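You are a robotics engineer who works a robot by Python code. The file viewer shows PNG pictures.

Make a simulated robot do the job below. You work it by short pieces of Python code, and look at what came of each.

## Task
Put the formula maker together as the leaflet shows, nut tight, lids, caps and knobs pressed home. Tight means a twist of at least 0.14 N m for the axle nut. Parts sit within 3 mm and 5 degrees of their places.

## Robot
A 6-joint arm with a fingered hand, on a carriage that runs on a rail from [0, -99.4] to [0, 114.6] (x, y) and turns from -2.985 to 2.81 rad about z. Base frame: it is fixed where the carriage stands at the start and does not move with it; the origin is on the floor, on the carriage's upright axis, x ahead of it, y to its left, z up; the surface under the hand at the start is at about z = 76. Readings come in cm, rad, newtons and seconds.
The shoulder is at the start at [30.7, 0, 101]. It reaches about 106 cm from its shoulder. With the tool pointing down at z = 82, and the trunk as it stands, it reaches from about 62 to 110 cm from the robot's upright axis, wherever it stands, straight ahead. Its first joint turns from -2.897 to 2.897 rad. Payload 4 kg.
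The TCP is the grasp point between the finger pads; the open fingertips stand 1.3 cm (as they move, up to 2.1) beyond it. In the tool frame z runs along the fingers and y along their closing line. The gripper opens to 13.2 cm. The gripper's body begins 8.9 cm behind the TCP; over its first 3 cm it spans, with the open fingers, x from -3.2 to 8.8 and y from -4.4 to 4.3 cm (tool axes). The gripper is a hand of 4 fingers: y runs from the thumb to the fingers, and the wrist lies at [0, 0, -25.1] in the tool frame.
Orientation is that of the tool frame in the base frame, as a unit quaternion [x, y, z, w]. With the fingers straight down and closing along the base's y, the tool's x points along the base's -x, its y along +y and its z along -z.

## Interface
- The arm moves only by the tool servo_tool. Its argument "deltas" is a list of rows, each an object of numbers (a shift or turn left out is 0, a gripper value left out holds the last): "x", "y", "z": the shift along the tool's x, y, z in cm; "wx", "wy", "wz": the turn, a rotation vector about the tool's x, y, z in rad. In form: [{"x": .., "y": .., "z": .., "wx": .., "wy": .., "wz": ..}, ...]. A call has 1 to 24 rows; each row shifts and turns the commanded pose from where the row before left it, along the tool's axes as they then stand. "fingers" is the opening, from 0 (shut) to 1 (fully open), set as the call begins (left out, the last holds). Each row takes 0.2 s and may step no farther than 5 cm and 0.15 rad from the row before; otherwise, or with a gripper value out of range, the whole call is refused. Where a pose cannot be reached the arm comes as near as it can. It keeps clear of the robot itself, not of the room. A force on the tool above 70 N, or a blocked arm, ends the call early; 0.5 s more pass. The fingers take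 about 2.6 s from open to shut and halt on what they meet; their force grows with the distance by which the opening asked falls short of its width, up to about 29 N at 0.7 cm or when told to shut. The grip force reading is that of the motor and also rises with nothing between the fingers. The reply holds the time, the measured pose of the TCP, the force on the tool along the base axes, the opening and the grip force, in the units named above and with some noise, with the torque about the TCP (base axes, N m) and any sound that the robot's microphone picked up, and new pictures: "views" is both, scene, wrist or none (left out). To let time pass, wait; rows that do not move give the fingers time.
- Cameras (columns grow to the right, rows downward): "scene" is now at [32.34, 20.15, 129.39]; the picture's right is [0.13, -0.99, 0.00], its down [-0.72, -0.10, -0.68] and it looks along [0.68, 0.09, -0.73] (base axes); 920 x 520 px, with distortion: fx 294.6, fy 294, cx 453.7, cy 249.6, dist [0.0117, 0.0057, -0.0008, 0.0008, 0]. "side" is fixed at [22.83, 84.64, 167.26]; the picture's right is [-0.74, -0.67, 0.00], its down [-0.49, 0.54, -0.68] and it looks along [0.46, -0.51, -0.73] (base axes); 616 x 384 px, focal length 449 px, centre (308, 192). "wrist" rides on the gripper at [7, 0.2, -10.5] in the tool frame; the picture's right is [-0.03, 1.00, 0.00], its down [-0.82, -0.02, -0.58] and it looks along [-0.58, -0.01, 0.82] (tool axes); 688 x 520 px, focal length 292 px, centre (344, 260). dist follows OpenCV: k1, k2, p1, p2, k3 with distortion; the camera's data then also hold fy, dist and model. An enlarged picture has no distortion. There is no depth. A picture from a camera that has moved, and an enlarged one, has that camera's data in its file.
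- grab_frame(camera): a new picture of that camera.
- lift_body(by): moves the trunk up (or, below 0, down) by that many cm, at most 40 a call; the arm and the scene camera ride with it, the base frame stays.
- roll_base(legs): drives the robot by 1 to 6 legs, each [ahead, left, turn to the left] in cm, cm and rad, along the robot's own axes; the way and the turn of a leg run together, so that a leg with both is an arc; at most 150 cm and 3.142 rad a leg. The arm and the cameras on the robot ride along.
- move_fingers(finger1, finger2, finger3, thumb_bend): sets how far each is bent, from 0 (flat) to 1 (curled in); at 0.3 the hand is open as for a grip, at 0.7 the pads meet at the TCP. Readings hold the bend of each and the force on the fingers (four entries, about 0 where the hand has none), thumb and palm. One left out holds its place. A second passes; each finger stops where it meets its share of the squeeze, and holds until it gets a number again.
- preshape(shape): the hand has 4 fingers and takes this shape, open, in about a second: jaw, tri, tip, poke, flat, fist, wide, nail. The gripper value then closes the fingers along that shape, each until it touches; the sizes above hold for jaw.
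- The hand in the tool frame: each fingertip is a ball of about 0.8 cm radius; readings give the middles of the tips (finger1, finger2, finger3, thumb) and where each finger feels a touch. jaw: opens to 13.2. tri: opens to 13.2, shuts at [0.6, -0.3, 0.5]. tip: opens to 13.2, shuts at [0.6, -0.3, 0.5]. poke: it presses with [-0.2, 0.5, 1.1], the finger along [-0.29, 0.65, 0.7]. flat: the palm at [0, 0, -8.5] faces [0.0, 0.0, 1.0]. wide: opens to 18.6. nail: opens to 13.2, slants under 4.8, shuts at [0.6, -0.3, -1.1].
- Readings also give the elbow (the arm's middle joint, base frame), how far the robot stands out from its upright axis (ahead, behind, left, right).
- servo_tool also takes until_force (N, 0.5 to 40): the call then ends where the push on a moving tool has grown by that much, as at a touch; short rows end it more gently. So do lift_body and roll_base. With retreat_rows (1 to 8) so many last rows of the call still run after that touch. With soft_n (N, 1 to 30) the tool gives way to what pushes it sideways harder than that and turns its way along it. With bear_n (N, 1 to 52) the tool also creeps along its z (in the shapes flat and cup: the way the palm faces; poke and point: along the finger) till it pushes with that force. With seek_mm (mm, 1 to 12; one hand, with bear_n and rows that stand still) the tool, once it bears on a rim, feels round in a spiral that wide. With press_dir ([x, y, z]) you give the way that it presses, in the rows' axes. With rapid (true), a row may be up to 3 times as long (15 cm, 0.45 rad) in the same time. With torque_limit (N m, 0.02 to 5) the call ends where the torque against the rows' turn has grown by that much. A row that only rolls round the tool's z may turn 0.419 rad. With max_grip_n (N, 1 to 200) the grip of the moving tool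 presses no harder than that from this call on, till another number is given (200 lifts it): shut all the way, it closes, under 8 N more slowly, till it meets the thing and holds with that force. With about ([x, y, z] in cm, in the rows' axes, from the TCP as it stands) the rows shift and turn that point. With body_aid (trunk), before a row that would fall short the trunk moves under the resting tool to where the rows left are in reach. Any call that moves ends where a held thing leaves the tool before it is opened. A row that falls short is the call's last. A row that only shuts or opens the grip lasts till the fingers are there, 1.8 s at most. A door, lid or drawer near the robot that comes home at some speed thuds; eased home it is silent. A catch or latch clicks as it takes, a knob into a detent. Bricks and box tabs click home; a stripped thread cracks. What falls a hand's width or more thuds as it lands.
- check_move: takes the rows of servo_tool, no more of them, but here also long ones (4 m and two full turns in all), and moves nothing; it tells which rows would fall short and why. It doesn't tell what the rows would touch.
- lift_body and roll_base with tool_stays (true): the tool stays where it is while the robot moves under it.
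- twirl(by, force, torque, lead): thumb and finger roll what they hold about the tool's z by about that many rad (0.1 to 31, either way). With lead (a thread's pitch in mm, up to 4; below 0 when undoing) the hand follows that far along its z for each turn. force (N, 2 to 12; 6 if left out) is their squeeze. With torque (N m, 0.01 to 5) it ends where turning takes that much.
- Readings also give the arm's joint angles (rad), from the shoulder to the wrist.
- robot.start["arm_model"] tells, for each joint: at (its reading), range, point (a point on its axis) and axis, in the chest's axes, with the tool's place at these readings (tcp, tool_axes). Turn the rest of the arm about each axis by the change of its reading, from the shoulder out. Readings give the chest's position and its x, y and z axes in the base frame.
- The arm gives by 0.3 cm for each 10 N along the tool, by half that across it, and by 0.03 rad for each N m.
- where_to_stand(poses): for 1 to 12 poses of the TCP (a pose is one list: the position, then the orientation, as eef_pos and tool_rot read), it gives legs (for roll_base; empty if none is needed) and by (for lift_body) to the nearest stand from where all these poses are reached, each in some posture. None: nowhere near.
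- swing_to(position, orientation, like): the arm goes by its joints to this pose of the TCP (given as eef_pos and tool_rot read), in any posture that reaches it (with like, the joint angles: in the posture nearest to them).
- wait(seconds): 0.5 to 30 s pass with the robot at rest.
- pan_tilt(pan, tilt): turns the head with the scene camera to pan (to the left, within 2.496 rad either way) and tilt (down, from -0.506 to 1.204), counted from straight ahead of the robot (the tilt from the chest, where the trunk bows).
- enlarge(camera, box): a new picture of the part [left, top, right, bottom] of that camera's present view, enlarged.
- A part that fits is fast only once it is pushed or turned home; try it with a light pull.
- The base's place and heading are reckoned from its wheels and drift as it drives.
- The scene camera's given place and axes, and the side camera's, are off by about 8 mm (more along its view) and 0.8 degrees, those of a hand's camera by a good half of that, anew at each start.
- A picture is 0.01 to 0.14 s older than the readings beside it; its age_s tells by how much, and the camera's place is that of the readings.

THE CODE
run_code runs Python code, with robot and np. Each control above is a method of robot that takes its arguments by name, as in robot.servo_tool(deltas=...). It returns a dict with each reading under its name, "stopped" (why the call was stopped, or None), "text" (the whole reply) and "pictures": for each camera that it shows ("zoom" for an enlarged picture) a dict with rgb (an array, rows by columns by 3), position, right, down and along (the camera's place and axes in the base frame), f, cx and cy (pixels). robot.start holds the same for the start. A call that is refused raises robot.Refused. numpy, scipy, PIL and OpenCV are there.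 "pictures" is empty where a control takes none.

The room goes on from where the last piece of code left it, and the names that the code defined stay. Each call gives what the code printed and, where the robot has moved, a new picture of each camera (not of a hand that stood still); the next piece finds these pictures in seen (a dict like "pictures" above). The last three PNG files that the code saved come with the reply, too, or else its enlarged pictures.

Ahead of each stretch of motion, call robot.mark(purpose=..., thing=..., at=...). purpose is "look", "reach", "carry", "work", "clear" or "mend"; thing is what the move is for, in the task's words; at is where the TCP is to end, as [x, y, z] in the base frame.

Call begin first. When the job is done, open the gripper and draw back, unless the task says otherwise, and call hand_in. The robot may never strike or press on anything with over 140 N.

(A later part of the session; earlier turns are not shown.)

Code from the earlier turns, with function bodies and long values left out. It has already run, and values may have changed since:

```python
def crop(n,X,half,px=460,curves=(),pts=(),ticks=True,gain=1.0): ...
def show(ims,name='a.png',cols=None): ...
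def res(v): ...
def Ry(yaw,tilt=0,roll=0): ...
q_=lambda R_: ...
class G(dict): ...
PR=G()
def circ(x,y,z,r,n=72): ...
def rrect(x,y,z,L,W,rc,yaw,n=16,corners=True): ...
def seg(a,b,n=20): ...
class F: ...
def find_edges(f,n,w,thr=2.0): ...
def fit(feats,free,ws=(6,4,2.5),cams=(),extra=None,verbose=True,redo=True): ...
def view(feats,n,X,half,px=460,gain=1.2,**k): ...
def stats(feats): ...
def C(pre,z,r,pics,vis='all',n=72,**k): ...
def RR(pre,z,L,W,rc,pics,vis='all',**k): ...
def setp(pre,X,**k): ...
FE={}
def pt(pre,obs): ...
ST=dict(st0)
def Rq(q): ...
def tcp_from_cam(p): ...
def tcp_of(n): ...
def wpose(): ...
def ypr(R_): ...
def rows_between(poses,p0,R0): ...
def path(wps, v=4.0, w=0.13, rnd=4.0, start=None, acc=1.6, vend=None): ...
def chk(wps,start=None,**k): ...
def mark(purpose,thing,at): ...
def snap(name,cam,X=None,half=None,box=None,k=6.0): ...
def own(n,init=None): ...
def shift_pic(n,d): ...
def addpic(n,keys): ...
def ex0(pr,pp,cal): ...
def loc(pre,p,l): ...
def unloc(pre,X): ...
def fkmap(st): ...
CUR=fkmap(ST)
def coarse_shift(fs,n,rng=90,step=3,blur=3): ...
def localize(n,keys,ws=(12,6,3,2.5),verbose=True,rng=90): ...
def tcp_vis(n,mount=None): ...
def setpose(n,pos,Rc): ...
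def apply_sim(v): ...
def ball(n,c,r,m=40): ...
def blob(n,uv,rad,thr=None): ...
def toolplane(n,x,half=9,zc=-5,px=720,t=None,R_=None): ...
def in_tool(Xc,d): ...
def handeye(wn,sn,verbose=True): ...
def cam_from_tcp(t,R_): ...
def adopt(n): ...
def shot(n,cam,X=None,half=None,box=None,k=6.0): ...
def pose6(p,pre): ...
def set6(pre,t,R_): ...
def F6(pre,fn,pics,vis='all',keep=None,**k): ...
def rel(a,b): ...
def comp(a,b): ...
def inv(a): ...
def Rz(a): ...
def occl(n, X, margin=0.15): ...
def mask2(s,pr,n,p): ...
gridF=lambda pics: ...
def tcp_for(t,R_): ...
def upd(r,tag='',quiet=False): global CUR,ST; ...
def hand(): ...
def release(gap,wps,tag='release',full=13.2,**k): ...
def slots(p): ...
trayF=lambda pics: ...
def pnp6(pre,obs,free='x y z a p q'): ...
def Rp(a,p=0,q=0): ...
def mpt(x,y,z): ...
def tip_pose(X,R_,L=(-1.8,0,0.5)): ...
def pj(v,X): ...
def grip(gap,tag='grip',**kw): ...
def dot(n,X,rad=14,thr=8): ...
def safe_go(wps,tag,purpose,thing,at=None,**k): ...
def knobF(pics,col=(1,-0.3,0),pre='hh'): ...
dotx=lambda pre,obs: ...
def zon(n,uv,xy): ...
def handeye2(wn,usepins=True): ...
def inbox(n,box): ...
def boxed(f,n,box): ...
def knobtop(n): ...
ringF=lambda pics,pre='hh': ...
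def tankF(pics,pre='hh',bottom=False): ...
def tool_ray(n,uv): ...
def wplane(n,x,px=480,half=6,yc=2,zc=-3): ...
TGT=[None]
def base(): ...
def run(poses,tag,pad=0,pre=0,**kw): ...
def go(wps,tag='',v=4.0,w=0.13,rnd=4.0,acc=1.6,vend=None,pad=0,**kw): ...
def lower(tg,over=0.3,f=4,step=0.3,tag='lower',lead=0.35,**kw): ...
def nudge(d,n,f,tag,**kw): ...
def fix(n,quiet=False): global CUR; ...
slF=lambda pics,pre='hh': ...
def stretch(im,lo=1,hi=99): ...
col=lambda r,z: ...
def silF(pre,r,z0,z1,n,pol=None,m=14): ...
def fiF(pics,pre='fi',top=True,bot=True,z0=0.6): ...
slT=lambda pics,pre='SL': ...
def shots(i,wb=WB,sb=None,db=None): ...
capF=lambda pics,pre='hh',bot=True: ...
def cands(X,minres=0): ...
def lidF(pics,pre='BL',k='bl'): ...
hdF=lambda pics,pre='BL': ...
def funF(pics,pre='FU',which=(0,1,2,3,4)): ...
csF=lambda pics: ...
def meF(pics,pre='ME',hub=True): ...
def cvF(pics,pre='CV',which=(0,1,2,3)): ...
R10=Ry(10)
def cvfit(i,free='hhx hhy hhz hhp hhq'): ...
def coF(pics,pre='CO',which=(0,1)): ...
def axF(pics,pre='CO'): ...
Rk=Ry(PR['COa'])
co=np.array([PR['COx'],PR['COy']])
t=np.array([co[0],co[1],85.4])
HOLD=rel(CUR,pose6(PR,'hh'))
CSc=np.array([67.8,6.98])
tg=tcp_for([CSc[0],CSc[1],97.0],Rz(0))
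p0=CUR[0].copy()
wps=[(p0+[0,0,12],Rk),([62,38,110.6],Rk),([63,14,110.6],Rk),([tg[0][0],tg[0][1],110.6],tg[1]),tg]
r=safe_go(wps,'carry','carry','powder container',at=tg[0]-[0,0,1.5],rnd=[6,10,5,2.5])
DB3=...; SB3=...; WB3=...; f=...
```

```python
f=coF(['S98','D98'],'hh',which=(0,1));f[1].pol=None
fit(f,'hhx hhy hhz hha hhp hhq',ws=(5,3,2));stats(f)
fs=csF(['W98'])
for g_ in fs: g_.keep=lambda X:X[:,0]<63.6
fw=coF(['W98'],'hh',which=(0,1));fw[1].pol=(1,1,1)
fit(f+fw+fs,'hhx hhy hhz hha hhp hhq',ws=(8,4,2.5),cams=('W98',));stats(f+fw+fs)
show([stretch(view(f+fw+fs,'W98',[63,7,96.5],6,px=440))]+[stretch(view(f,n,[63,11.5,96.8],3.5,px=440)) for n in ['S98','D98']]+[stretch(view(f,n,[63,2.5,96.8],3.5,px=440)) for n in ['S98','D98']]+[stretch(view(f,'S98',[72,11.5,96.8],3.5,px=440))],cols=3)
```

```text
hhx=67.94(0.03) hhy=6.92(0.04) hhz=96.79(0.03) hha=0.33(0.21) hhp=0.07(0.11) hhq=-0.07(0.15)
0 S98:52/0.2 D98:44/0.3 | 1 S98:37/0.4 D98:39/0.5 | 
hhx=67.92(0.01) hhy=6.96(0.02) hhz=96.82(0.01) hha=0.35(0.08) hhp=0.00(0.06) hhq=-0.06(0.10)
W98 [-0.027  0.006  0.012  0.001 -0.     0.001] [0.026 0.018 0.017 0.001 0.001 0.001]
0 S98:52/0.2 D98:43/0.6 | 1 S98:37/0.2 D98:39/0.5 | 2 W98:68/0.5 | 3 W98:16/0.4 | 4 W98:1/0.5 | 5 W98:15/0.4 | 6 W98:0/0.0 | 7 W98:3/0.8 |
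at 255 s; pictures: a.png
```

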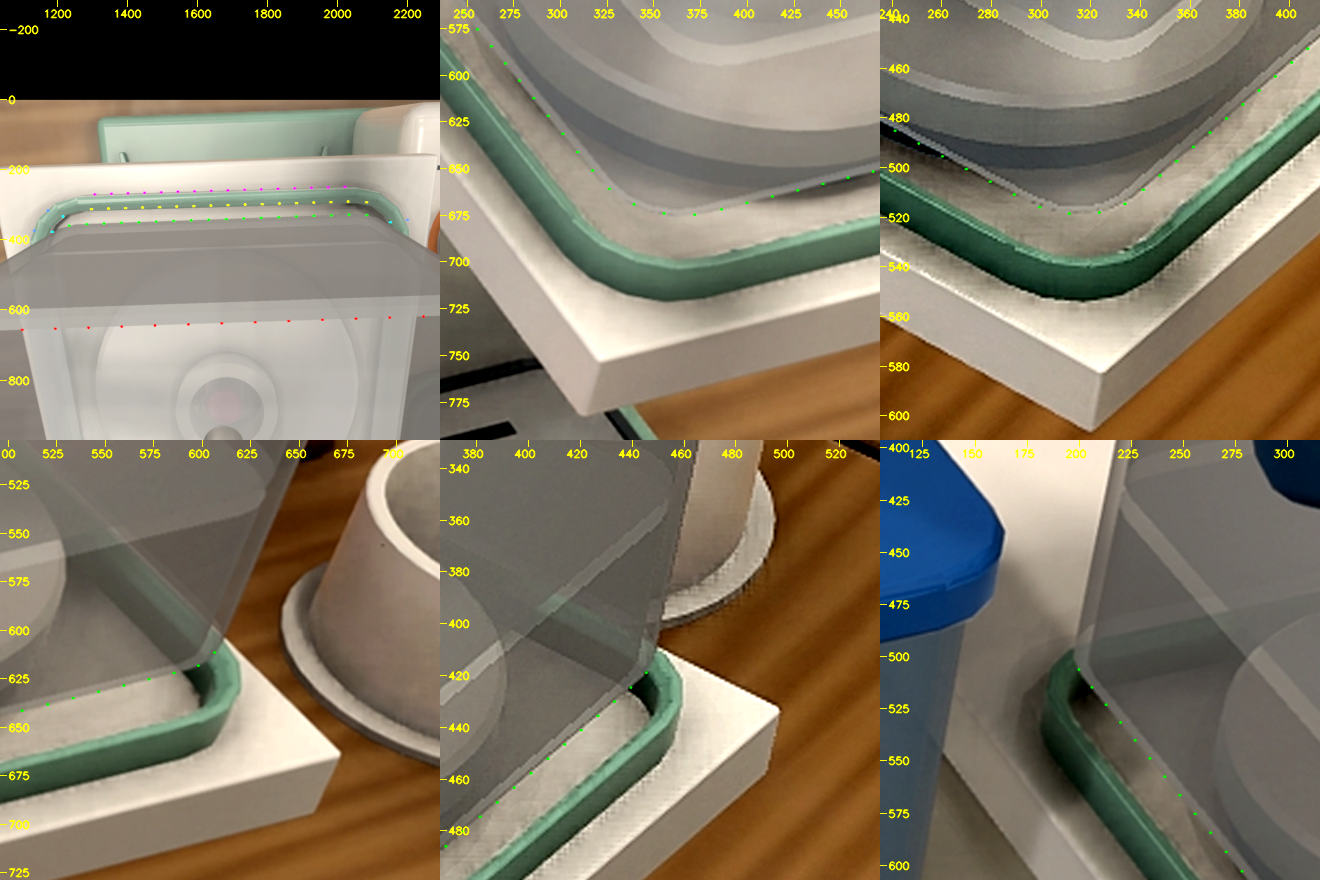

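```python
HOLD=rel(CUR,pose6(PR,'hh'))
TGT[0]=None;p0=CUR[0].copy();R0=Rz(-0.3)@CUR[1]
poses=[(p0+[-0.11,0.02,dz],R0) for dz in [-0.15,-0.4,-0.65,-0.9,-1.15,-1.35,-1.55,-1.75]]
r=run(poses,'in',until_force=8);hand()
shots(99,WB3,SB3,DB3)
set6('hh',*comp(CUR,HOLD));print(np.round(pose6(PR,'hh')[0],2))
f=coF(['S99','D99'],'hh',which=(0,));fit(f,'hhx hhy hhz hha hhp hhq',ws=(5,3,2));stats(f)
show([view(f,n,[67.8,7,100],9,px=440) for n in ['W99','S99','D99']])
```

```text
[in] t=257.2 tcp=[ 67.79   7.03 104.3 ] ypr=[-0.5 -0.2  0. ] rd=[ 0.19  0.03 -0.38] F=[0.0, -1.0, 0.4] T=[0.02, 0.01, 0.06] gap=9.63 grip=14.8 stop=stopped in row 8: the force on the tool changed by as much as was asked; the commanded pose now lies on the row's line, as far along as the tool got 
   tips [[1.84, 5.42, 0.6], [-1.8, 5.53, 0.57], [-1.84, -5.62, 0.67], [1.88, -5.55, 0.64]] bend [0.42, 0.42, 0.41, 0.42] ff [10.8, 11.0, 11.2, 0.0, 10.6, 0.1] [[1.84, 4.93, 0.66], [-1.73, 4.9, 0.65], [-1.8, -5.06, 0.58], [1.9, -5.18, 0.51]]
[67.78  6.95 95.45]
hhx=67.82(0.06) hhy=6.91(0.08) hhz=95.49(0.05) hha=-0.10(0.31) hhp=-0.00(0.18) hhq=0.09(0.22)
0 S99:44/0.1 D99:43/0.1 |
at 257 s; pictures: scene, wrist, side, a.png
```

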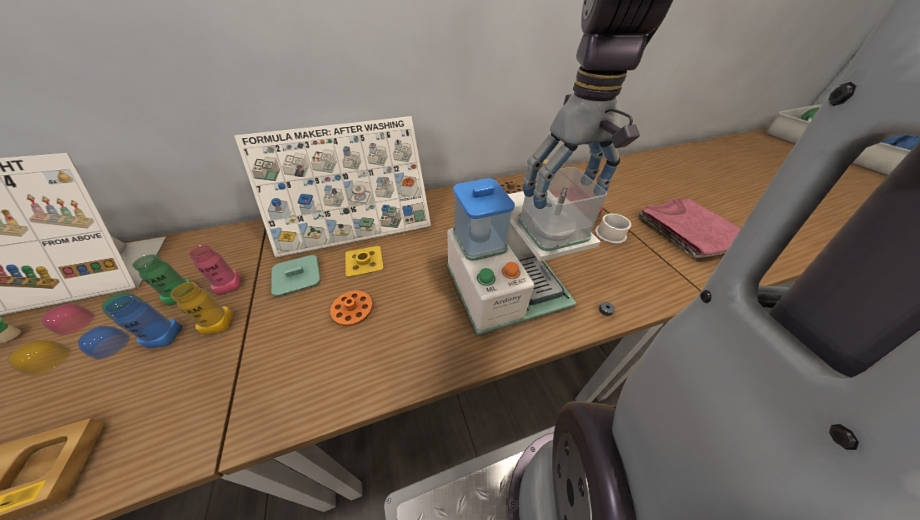

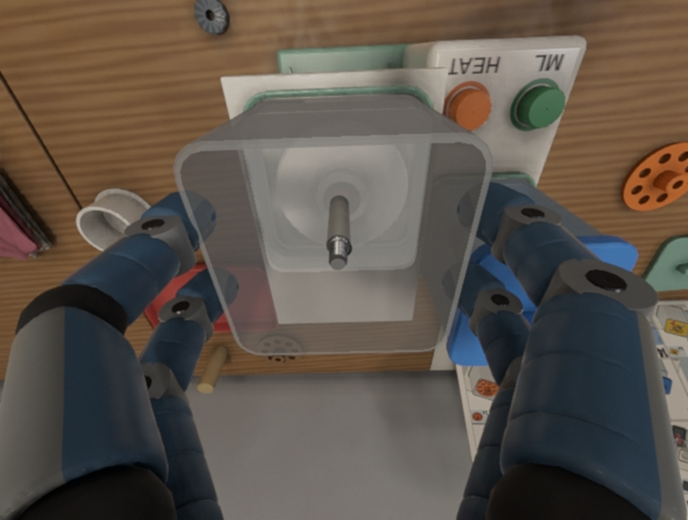

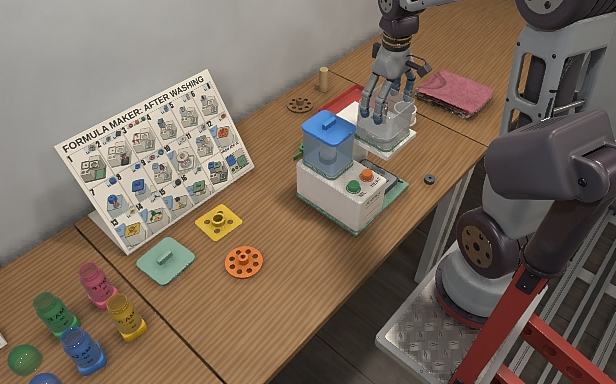

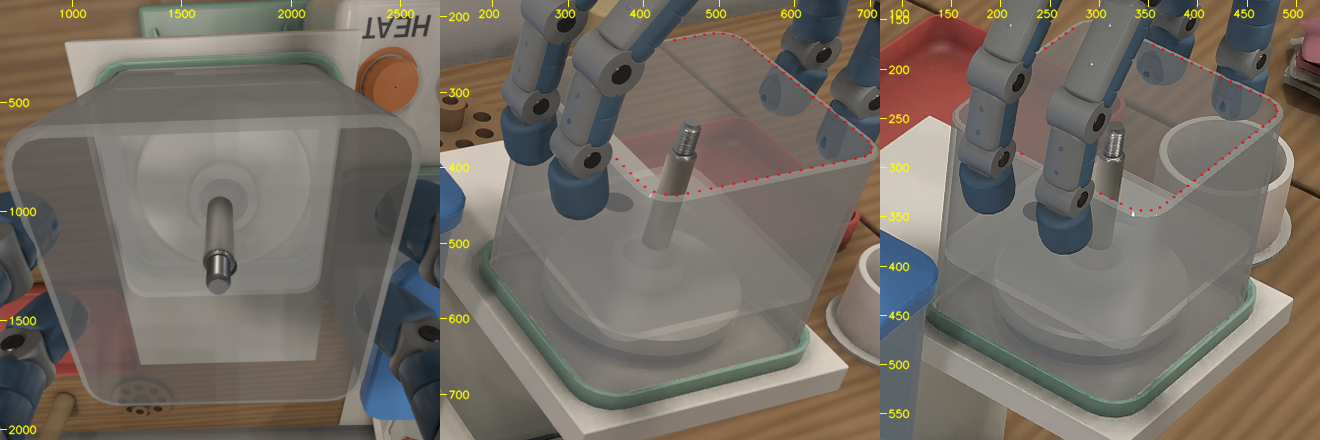

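```python
set6('CS',[67.8,6.93,95.47],Rz(-0.1))
mark('clear','powder container',CUR[0])
r=upd(robot.servo_tool(deltas=[{'x':0.0}]*2,fingers=11.0/13.2),'open');hand()
set6('WH',[PR['whx'],PR['why'],76.49],np.eye(3));PR.update(wH=2.77,wD=0.78,wr=1.15)
def whF(pics,pre='WH',which=(0,1,2,3)):
    o=[F6(pre,lambda p:circ(0,0,p.wH,p.whri,36),pics,pol=(1,0.5,0.3)),F6(pre,lambda p:circ(0,0,p.wD,p.whR),pics,'far',pol=(-1,0,0.5)),F6(pre,lambda p:circ(0,0,0.02,p.whR),pics,'near',pol=(-1,0.3,1)),
       F6(pre,lambda p:circ(0,0,p.wH-0.1,p.wr,36),pics,'near',pol=(-1,-0.7,-0.5))]
    return [o[i] for i in which]
f=whF(['S0','D0','S1','S95','D95']);fit(f,'WHx WHy wH wD wr whri whR',ws=(6,4,2.5));stats(f)
if max(ST['finger forces'])<0.6:
    Rw=Ry(0,12);wh=np.array([PR['WHx'],PR['WHy']]);pzw=76.49+PR['wH']-0.6
    tp=tip_pose([wh[0],wh[1],pzw],Rw);print(tp[0]);p0=CUR[0].copy()
    wps=[([p0[0],p0[1],109.5],Ry(0)),([69,31,108],Ry(0,5)),(tp[0]+[0,0,15],Rw),(tp[0]+[0,0,4.5],Rw)]
    r=safe_go(wps,'to wheel','reach','orange wheel',at=tp[0],rnd=[2.5,9,5])
    if r:
        shots(100,[120,60,570,460],None,[340,70,430,165])
        FE['WH']=whF([]);fw=localize('W100',['WH'],ws=(10,5,3),rng=40);fix('W100')
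        show([view(fw,'W100',[wh[0],wh[1],77.5],6.5,px=600),view(coF(['D100'],'CS'),'D100',[67.8,7,100],9,px=600)])
```

```text
[open] t=258.7 tcp=[ 67.69   6.94 104.23] ypr=[-0.5 -0.1 -0.1] rd=[ 0.21  0.01 -0.35] F=[-0.1, 0.5, 0.2] T=[-0.01, 0.05, -0.02] gap=10.97 grip=0.0 stop=None mean force: [-0.12, 0.12, 0.58]
   tips [[1.76, 6.36, 0.46], [-1.86, 6.32, 0.47], [-1.77, -6.29, 0.55], [1.77, -6.37, 0.58]] bend [0.37, 0.37, 0.37, 0.37] ff [0.1, 0.0, 0.1, 0.1, 0.0, 0.0] 
WHx=75.58(0.01) WHy=48.67(0.01) wH=2.75(0.02) wD=0.77(0.02) wr=1.20(0.01) whri=0.60(0.01) whR=4.48(0.01)
0 S0:36/0.2 D0:36/0.0 S1:36/0.1 S95:36/0.3 D95:36/0.0 | 1 S0:37/0.1 D0:36/0.1 S1:36/0.1 S95:36/0.2 D95:36/0.1 | 2 S0:31/0.3 D0:32/0.1 S1:32/0.1 S95:31/0.2 D95:32/0.1 | 3 S0:17/0.2 D0:17/0.0 S1:16/0.1 S95:17/0.2 D95:17/0.1 | 
[73.927 48.671 79.503]
rows 18 margin 0.54
[to wheel] t=262.7 tcp=[73.88 48.67 83.86] ypr=[ 0.  11.8  0. ] rd=[ 0.25 -0.01 -0.4 ] F=[-0.4, 1.2, 0.3] T=[-0.01, -0.01, -0.01] gap=11.05 grip=0.1 stop=None 
   err [-0.04 -0.   -0.14]
coarse 1.9870344747612803 -4 2

W100 [ 0.043 -0.02   0.062  0.     0.     0.   ] [0.024 0.022 0.013 0.001 0.001 0.002]
0 W100:36/0.5 | 1 W100:49/0.3 | 2 W100:14/0.5 | 3 W100:7/0.1 | 
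fix W100 tcp [73.89 48.71 83.8 ] [ 0.  11.8  0. ] cor [-0.08  0.04  0.26] [ 0.4 -2.3  1. ]
at 263 s; pictures: scene, wrist, side, a.png
```

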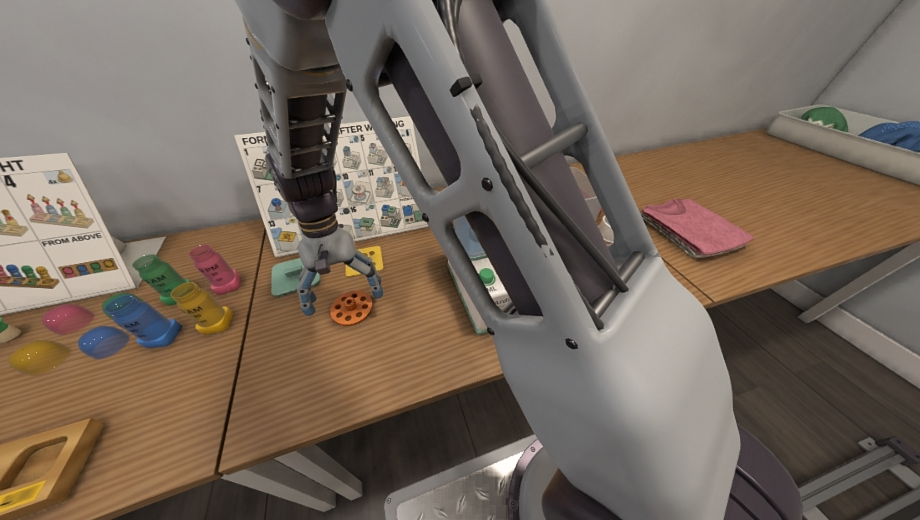

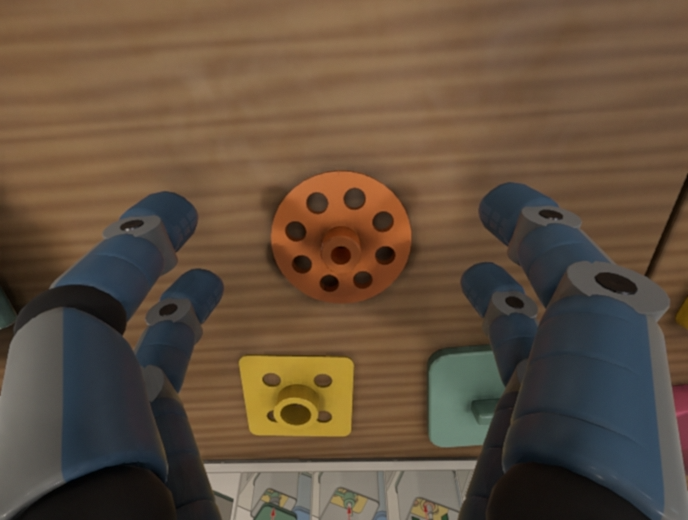

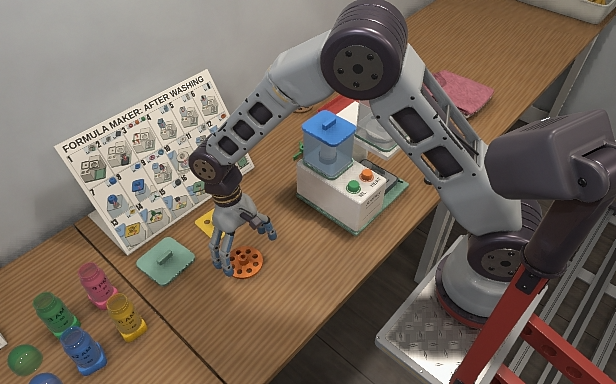

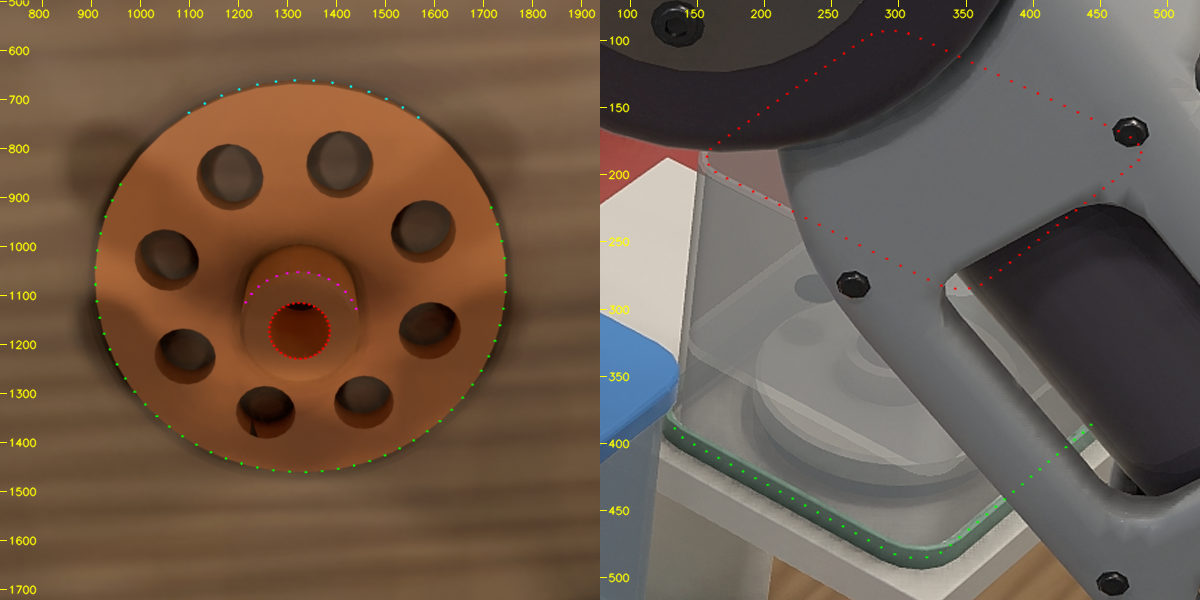

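```python
r=go([(tp[0]+[0,0,1.8],Rw),tp],'down',v=1.0,acc=0.7,vend=0.35,rnd=1,fingers=4.0/13.2)
shots(101,[150,100,540,440])
fw=localize('W101',['WH'],ws=(12,6,3),rng=30);fix('W101');hand()
hubt=rel(CUR,(np.array([wh[0],wh[1],pzw]),np.eye(3)))[0];print('hub point in tool',np.round(hubt,2))
show([view(fw,'W101',[wh[0],wh[1],77.8],6,px=660)])
```

```text
[down] t=264.4 tcp=[73.86 48.74 79.5 ] ypr=[-0.1 11.9  0. ] rd=[ 0.14 -0.03 -0.22] F=[-0.9, 0.0, 0.5] T=[0.01, 0.02, 0.01] gap=4.18 grip=3.7 stop=None 
   err [-0.06  0.07  0.  ]
coarse 1.767624759957078 -9 -12

W101 [ 0.072  0.075 -0.056 -0.001  0.     0.   ] [0.019 0.017 0.012 0.001 0.001 0.002]
0 W101:36/0.8 | 1 W101:22/0.4 | 2 W101:13/0.3 | 3 W101:4/0.7 | 
fix W101 tcp [73.92 48.82 79.59] [-0.1 11.9  0. ] cor [-0.02  0.11  0.34] [ 0.7 -3.   1. ]
   tips [[1.86, 2.43, 0.45], [-1.8, 2.43, 0.42], [-1.82, -2.36, 0.38], [1.78, -3.05, 0.55]] bend [0.6, 0.6, 0.6, 0.56] ff [0.0, 0.0, 0.0, 0.0, 0.1, 0.0] 
hub point in tool [-1.82 -0.14  0.59]
at 264 s; pictures: scene, wrist, side, a.png
```

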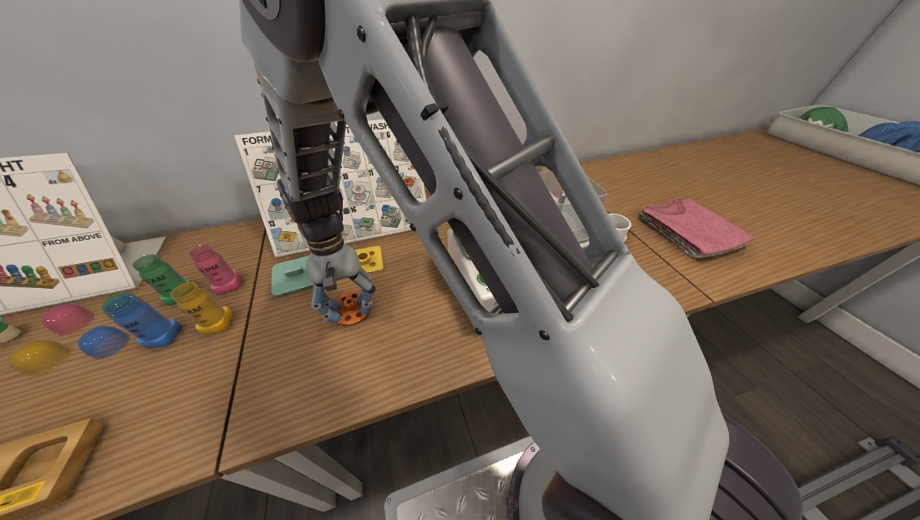

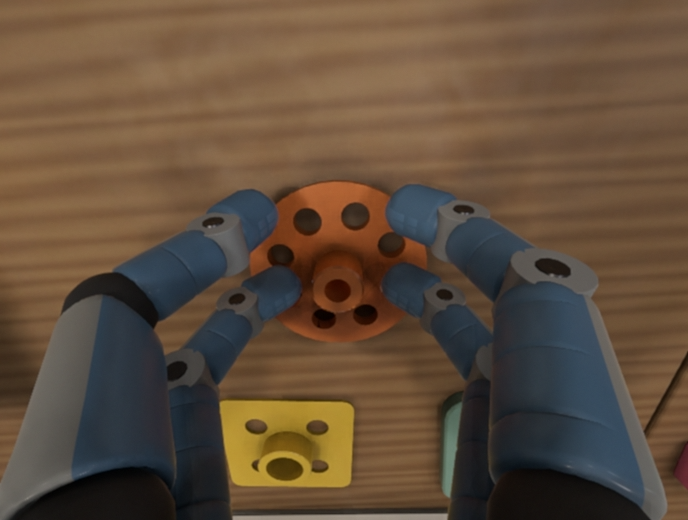

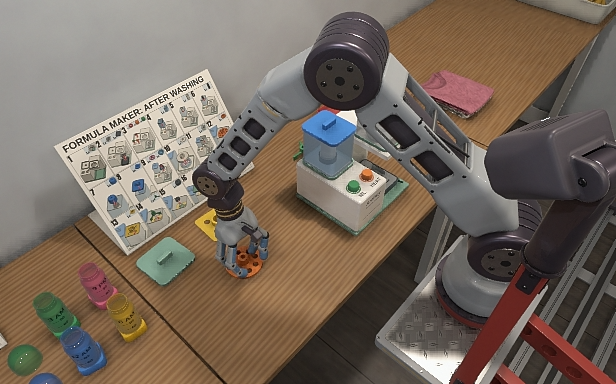

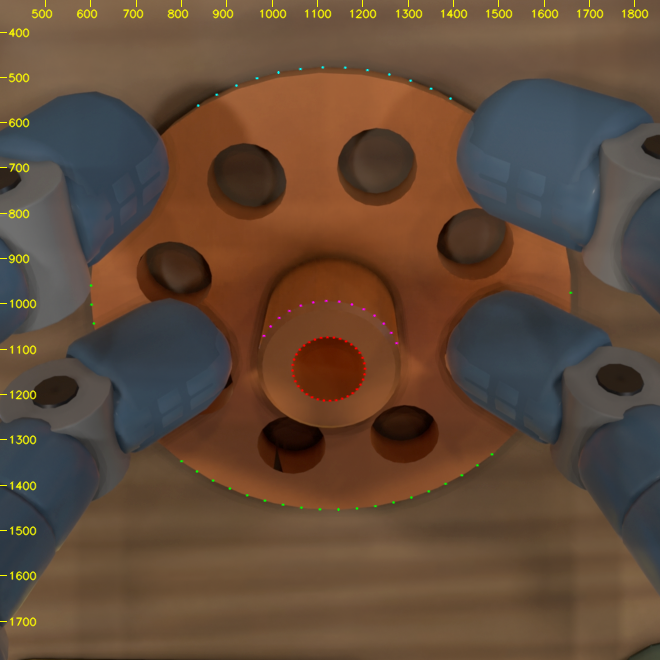

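```python
TGT[0]=None
r=upd(robot.servo_tool(deltas=[{'y':-0.12,'z':0.1}]+[{'x':0.0}]*5,fingers=1.65/13.2,max_grip_n=12),'grip');hand()
shots(102,[150,100,540,440])
set6('hh',*pose6(PR,'WH'));f=whF(['W102'],'hh');fit(f,'hhx hhy',ws=(16,8,3));stats(f)
HOLD=rel(CUR,pose6(PR,'hh'));print(np.round(HOLD[0],2))
ff=ST['finger forces']
ims=[view(f,'W102',[wh[0],wh[1],77.8],6,px=440)]
if ff[1]>5 and ff[2]>5:
    AX=np.array([PR['CSx'],PR['CSy']])
    tg=tcp_for([AX[0],AX[1],105.7],np.eye(3));print(tg[0],ypr(tg[1]));p0=CUR[0].copy()
    wps=[(p0+[0,0,12],Rw),([68,34,111],Rw),(tg[0]+[0,0,2.6],tg[1]),tg]
    r=safe_go(wps,'carry','carry','orange wheel',at=tg[0]-[0,0,4.3],rnd=[6,10,2.5])
    if r:
        hand();shots(103,WB3,SB3,DB3)
        set6('hh',*comp(CUR,HOLD));print(np.round(pose6(PR,'hh')[0],2))
        f=whF(['W103','S103','D103'],'hh')+coF(['W103','S103','D103'],'CS',which=(0,))
        ims+=[view(f,n,[67.8,7,105],8,px=440) for n in ['W103','S103','D103']]
show(ims,cols=2)
```

```text
[grip] t=266.2 tcp=[73.95 48.77 79.48] ypr=[ 0.  11.9  0.1] rd=[ 0.12 -0.16 -0.23] F=[0.2, -1.1, 0.9] T=[0.02, -0.03, -0.01] gap=1.67 grip=0.1 stop=None mean force: [-0.17, -0.23, -0.31]
   tips [[1.78, 1.01, 0.3], [-1.84, 1.82, 0.62], [-1.85, -1.83, 0.49], [1.85, -1.26, 0.43]] bend [0.7, 0.64, 0.64, 0.66] ff [0.0, 1.9, 1.8, 0.0, 0.1, 0.1] [None, [-1.82, 1.22, 0.65], [-1.9, -1.21, 0.49], None]
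hhx=75.57(0.00) hhy=48.79(0.00)
0 W102:34/0.8 | 1 W102:17/0.4 | 2 W102:7/0.5 | 3 W102:5/0.7 | 
[-2.2   0.01  2.59]
at 266 s; pictures: scene, wrist, side, a.png
```

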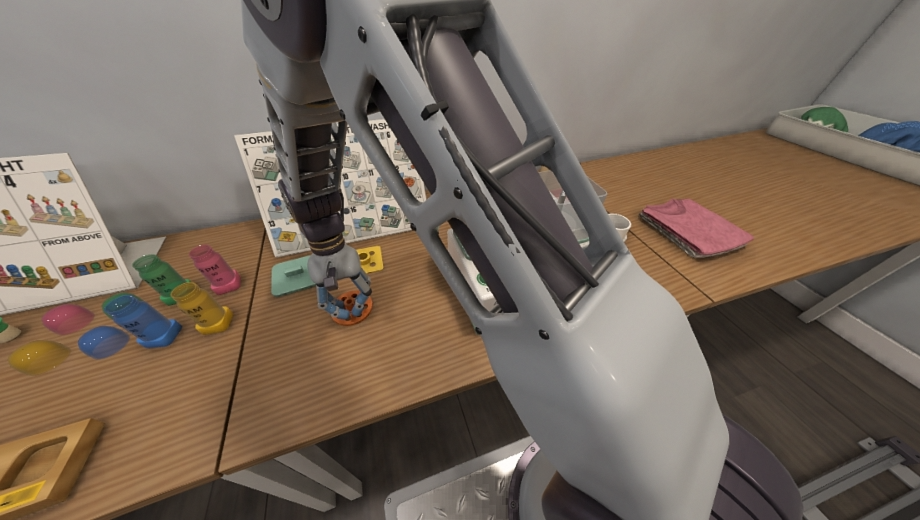

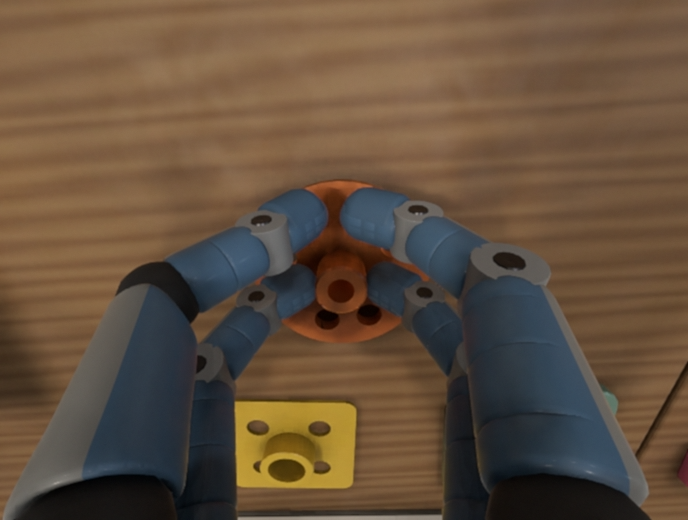

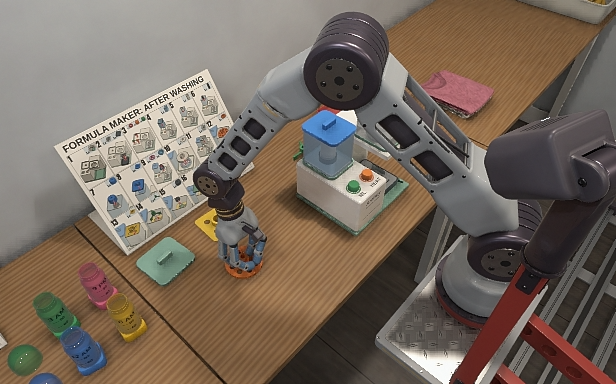

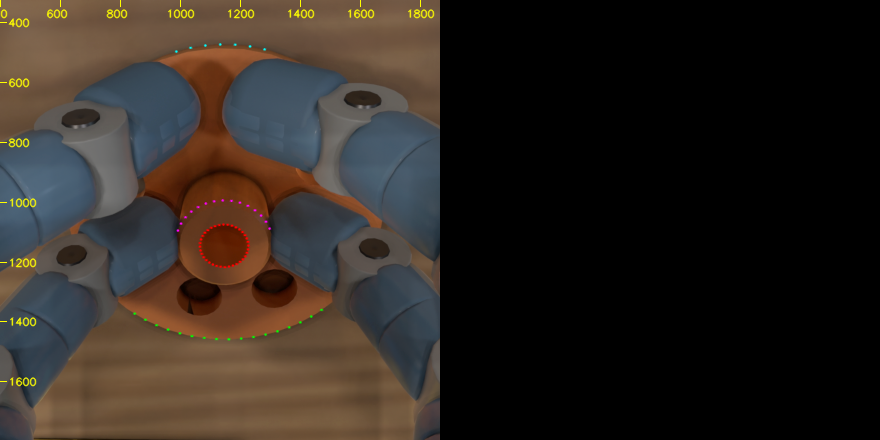

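```python
r=upd(robot.servo_tool(deltas=[{'x':0.0}],fingers=0.6/13.2,max_grip_n=12),'grip');hand()
shots(102,[150,100,540,440])
f=whF(['W102'],'hh');fit(f,'hhx hhy',ws=(16,8,3));stats(f)
HOLD=rel(CUR,pose6(PR,'hh'));print(np.round(HOLD[0],2))
ff=ST['finger forces']
ims=[view(f,'W102',[wh[0],wh[1],77.8],6,px=440)]
if ff[1]>4.5 and ff[2]>4.5:
    AX=np.array([PR['CSx'],PR['CSy']])
    tg=tcp_for([AX[0],AX[1],105.7],np.eye(3));print(tg[0],ypr(tg[1]));p0=CUR[0].copy()
    wps=[(p0+[0,0,12],Rw),([68,34,111],Rw),(tg[0]+[0,0,2.6],tg[1]),tg]
    r=safe_go(wps,'carry','carry','orange wheel',at=tg[0]-[0,0,4.3],rnd=[6,10,2.5])
    if r:
        hand();shots(103,WB3,SB3,DB3)
        set6('hh',*comp(CUR,HOLD));print(np.round(pose6(PR,'hh')[0],2))
        f=whF(['W103','S103','D103'],'hh')+coF(['W103','S103','D103'],'CS',which=(0,))
        ims+=[view(f,n,[67.8,7,105],8,px=440) for n in ['W103','S103','D103']]
show(ims,cols=2)
```

```text
[grip] t=271.3 tcp=[73.99 48.79 79.58] ypr=[ 0.  11.8  0.1] rd=[ 0.08 -0.19 -0.34] F=[-0.3, 1.0, -0.4] T=[-0.01, 0.02, -0.02] gap=1.22 grip=11.4 stop=None mean force: [0.11, -0.09, -0.17]
   tips [[1.78, 0.55, 0.25], [-1.89, 1.71, 0.49], [-1.72, -1.7, 0.46], [1.83, -0.76, 0.22]] bend [0.72, 0.65, 0.65, 0.68] ff [0.0, 11.2, 11.2, 0.1, 0.0, 0.1] [None, [-1.75, 1.12, 0.46], [-1.94, -1.2, 0.6], None]
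hhx=75.69(0.01) hhy=48.80(0.01)
0 W102:34/1.2 | 1 W102:9/1.2 | 2 W102:0/0.0 | 3 W102:5/2.0 | 
[-2.29  0.01  2.68]
[ 66.105   6.918 108.789] [ 0.049 11.758  0.11 ]
rows 19 margin 0.60
[carry] t=282.5 tcp=[ 66.38   6.79 108.95] ypr=[ 0.1 12.1 -0.2] rd=[ 0.1  -0.22 -0.4 ] F=[0.4, 0.0, -0.9] T=[-0.03, 0.0, 0.02] gap=1.23 grip=11.6 stop=None 
   err [ 0.28 -0.13  0.16]
   tips [[1.79, 0.52, 0.08], [-1.89, 1.71, 0.49], [-1.72, -1.7, 0.46], [1.83, -0.76, 0.22]] bend [0.72, 0.65, 0.65, 0.68] ff [0.1, 11.2, 11.2, 0.1, 0.1, 0.0] [None, [-1.81, 1.16, 0.51], [-1.82, -1.21, 0.53], None]
[ 68.05   6.79 105.85]
at 294 s; pictures: scene, wrist, side, a.png
```

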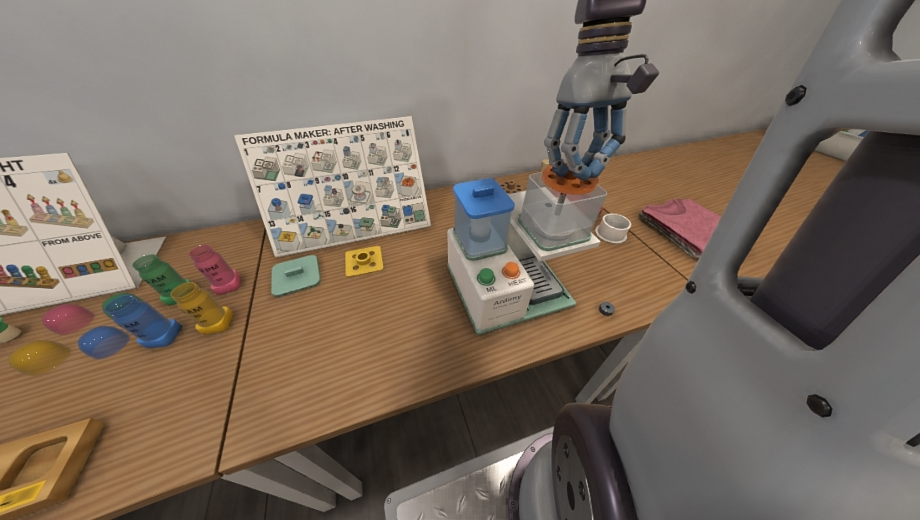

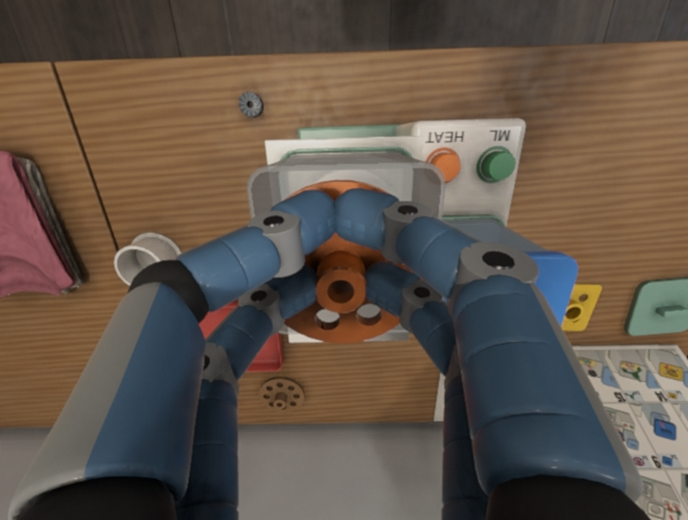

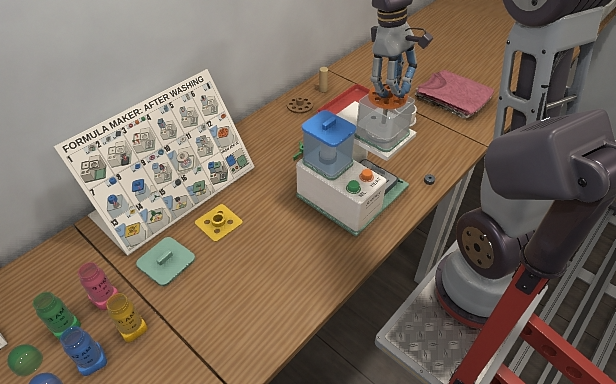

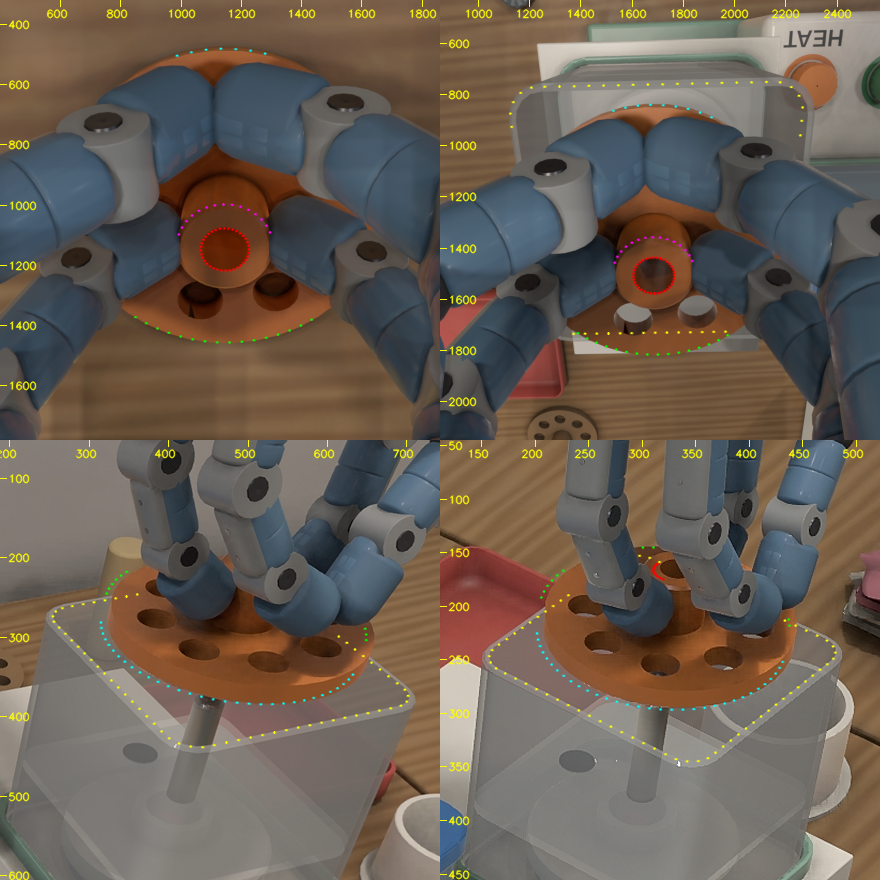

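```python
g=coF(['S103','D103'],'CS',which=(0,))
for g_ in g: g_.keep=lambda X:(X[:,0]<66)|(X[:,1]>10)
fs=coF(['W103'],'CS',which=(0,));fs[0].keep=lambda X:X[:,0]<66.5
fit(g,'CSx CSy CSa',ws=(5,3));stats(g)
fit(fs,[],ws=(20,8,3),cams=('W103',));stats(fs);fix('W103')
set6('hh',*comp(CUR,HOLD));print(np.round(pose6(PR,'hh')[0],2))
f=whF(['S103','D103'],'hh',which=(1,2))+whF(['W103'],'hh')
fit(f,'hhx hhy hhz hhp hhq',ws=(12,6,3));stats(f)
f2=whF(['S103','D103'],'hh',which=(1,2));old=dict(PR);fit(f2,'hhx hhy hhz',ws=(4,2.5));PR.update(old)
show([view(f+fs+g,n,[67.8,7,105],7,px=440) for n in ['W103','S103','D103']])
```

```text
CSx=67.84(0.01) CSy=6.87(0.02) CSa=-0.14(0.27)
0 S103:38/0.2 D103:47/0.2 | 

W103 [-0.226 -0.089 -0.006  0.    -0.001  0.   ] [0.026 0.026 0.024 0.002 0.002 0.001]
0 W103:14/0.7 | 
fix W103 tcp [ 66.29   6.56 108.92] [ 0.  12.2 -0.2] cor [-0.11 -0.12  0.31] [ 0.4 -2.9  0.5]
[ 67.96   6.56 105.82]
hhx=67.93(0.01) hhy=6.56(0.01) hhz=105.90(0.01) hhp=0.35(0.09) hhq=-0.34(0.25)
0 S103:6/0.6 D103:7/0.1 | 1 S103:32/0.2 D103:33/0.3 | 2 W103:36/1.0 | 3 W103:12/0.5 | 4 W103:9/0.8 | 5 W103:11/0.6 | 
hhx=67.90(0.05) hhy=6.61(0.05) hhz=105.92(0.04)
at 294 s; pictures: a.png
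```

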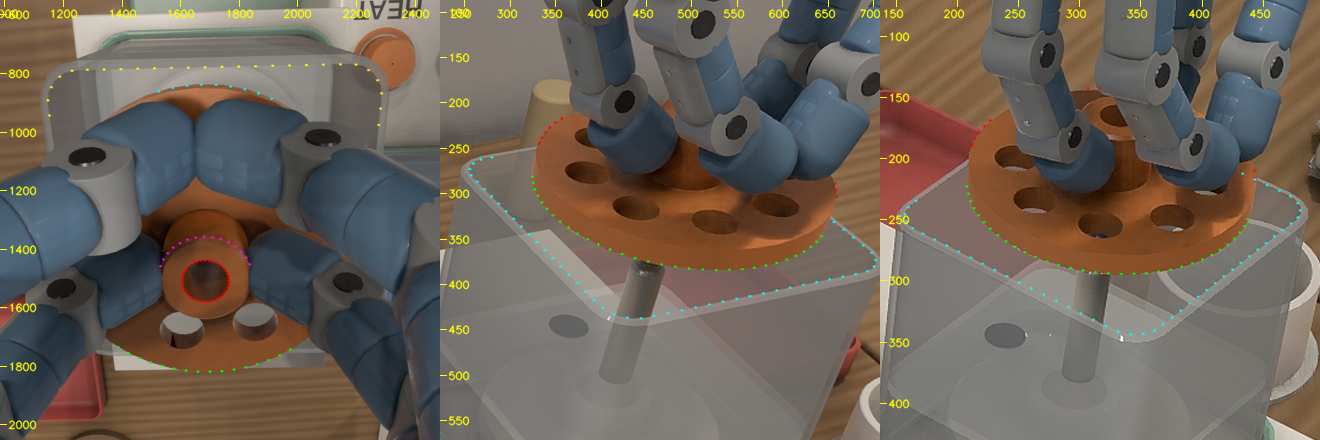

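```python
HOLD=rel(CUR,pose6(PR,'hh'))
TGT[0]=None;p0,R0=CUR[0].copy(),CUR[1]
poses=[(p0+[-0.08,0.29,dz],R0) for dz in [-0.12,-0.35,-0.7,-1.1,-1.45,-1.9,-2.3,-2.6,-2.9,-3.35,-3.8,-4.2,-4.5]]
r=run(poses,'in',until_force=3);hand()
shots(104,WB3,SB3,DB3)
set6('hh',*comp(CUR,HOLD));print(np.round(pose6(PR,'hh')[0],2))
f=whF(['W104','S104','D104'],'hh')
show([view(f,n,[67.8,7,103],7,px=440) for n in ['W104','S104','D104']])
```

```text
[in] t=299.3 tcp=[ 66.13   6.87 104.33] ypr=[-0.1 12.2 -0.2] rd=[ 0.2   0.03 -0.28] F=[-0.6, -0.2, -0.6] T=[-0.03, -0.04, 0.05] gap=1.22 grip=11.8 stop=None 
   err [-0.08  0.02 -0.09]
   tips [[1.79, 0.52, 0.08], [-1.89, 1.71, 0.49], [-1.72, -1.7, 0.46], [1.83, -0.76, 0.22]] bend [0.72, 0.65, 0.65, 0.68] ff [0.0, 11.2, 11.2, 0.0, 0.0, 0.2] [None, [-1.86, 1.22, 0.57], [-1.97, -1.21, 0.57], None]
[ 67.77   6.86 101.3 ]
at 311 s; pictures: scene, wrist, side, a.png
```

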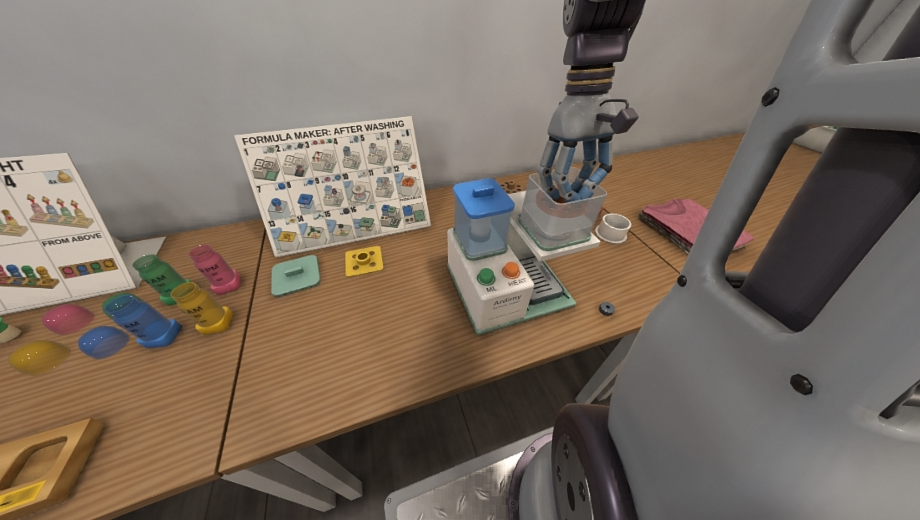

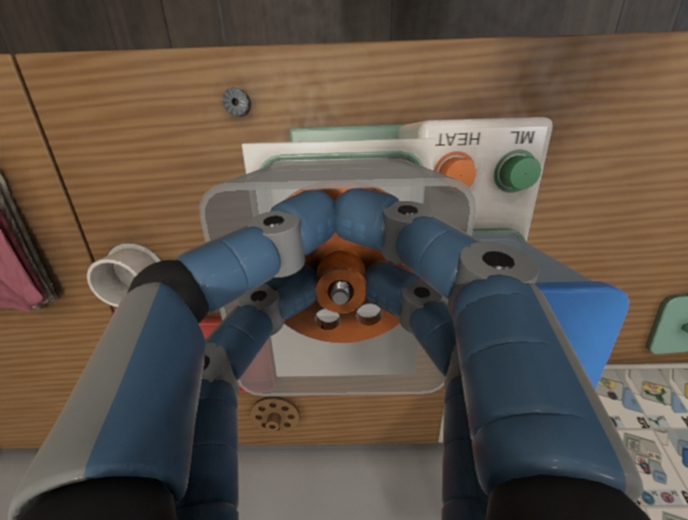

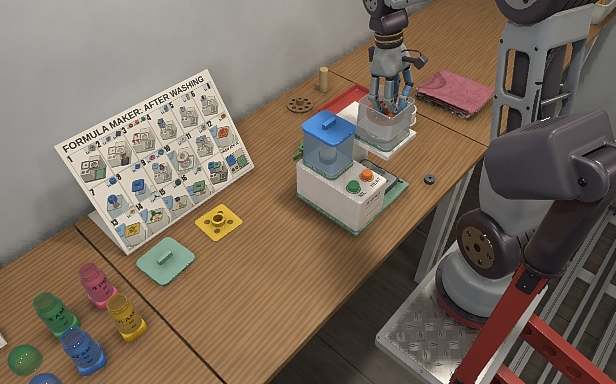

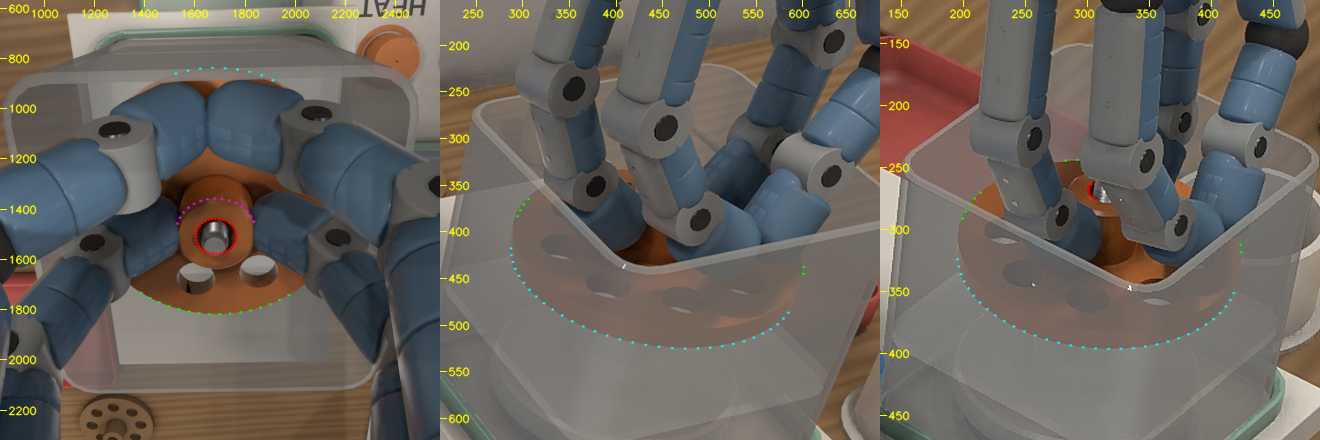

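```python
mark('clear','orange wheel',CUR[0])
r=upd(robot.servo_tool(deltas=[{'x':0.0}]*2,fingers=2.5/13.2),'open');hand()
shots(105,WB3,SB3,DB3)
set6('WS',[PR['CSx'],PR['CSy'],PR['CSz']+PR['coF']],np.eye(3))
f=whF(['S105','D105'],'WS',which=(1,2));fit(f,'WSx WSy WSz',ws=(8,4,2.5));stats(f);print('floor',PR['CSz']+PR['coF'])
set6('YE',[PR['yex'],PR['yey'],76.49],Rz(PR['yea']));PR.update(yH=1.74,yD=0.24,yr=1.7)
def yeF(pics,pre='YE',which=(0,1,2)):
    o=[F6(pre,lambda p:circ(0,0,p.yH,p.yeri,48),pics,pol=(1,1,0.3)),F6(pre,lambda p:rrect(0,0,p.yD,p.yeL,p.yeW,p.yerc,0),pics,'all',pol=(-1,-1,0.5)),F6(pre,lambda p:circ(0,0,p.yH-0.08,p.yr,48),pics,'near',pol=(-1,-1,-0.5))]
    return [o[i] for i in which]
g=yeF(['S0','D0','S1','S95','D95']);fit(g,'YEx YEy YEa yH yD yr yeri yeL yeW yerc',ws=(6,4,2.5));stats(g)
show([view(f+whF(['W105'],'WS'),n,[67.8,7,101],7,px=440) for n in ['W105','S105','D105']]+[view(g,n,[89.8,44.6,77],7,px=440) for n in ['S95','D95','S1']],cols=3)
```

```text
[open] t=312.2 tcp=[ 66.13   6.87 104.33] ypr=[-0.1 12.2 -0.2] rd=[ 0.2   0.03 -0.26] F=[0.1, 2.2, 0.4] T=[-0.01, -0.01, -0.01] gap=2.54 grip=0.1 stop=None mean force: [-0.07, 0.01, -0.35]
   tips [[1.81, 1.95, 0.49], [-1.73, 2.09, 0.51], [-1.81, -2.02, 0.48], [1.78, -1.96, 0.57]] bend [0.63, 0.62, 0.62, 0.62] ff [0.1, 0.0, 0.0, 0.1, 0.0, 0.0] 
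WSx=67.73(0.06) WSy=6.96(0.07) WSz=98.92(0.07)
0 S105:6/0.3 D105:4/1.0 | 1 S105:32/0.1 D105:33/0.1 | 
floor 98.84242151910439
YEx=89.84(0.01) YEy=44.56(0.01) YEa=-2.64(0.14) yH=1.75(0.02) yD=0.24(0.01) yr=1.78(0.01) yeri=1.27(0.01) yeL=9.23(0.02) yeW=9.22(0.01) yerc=0.85(0.05)
0 S0:48/0.1 D0:48/0.1 S1:48/0.1 S95:48/0.2 D95:48/0.0 | 1 S0:80/0.1 D0:80/0.1 S1:80/0.1 S95:80/0.2 D95:80/0.0 | 2 S0:22/0.1 D0:22/0.1 S1:22/0.1 S95:23/0.2 D95:22/0.1 |
at 312 s; pictures: scene, wrist, side, a.png
```

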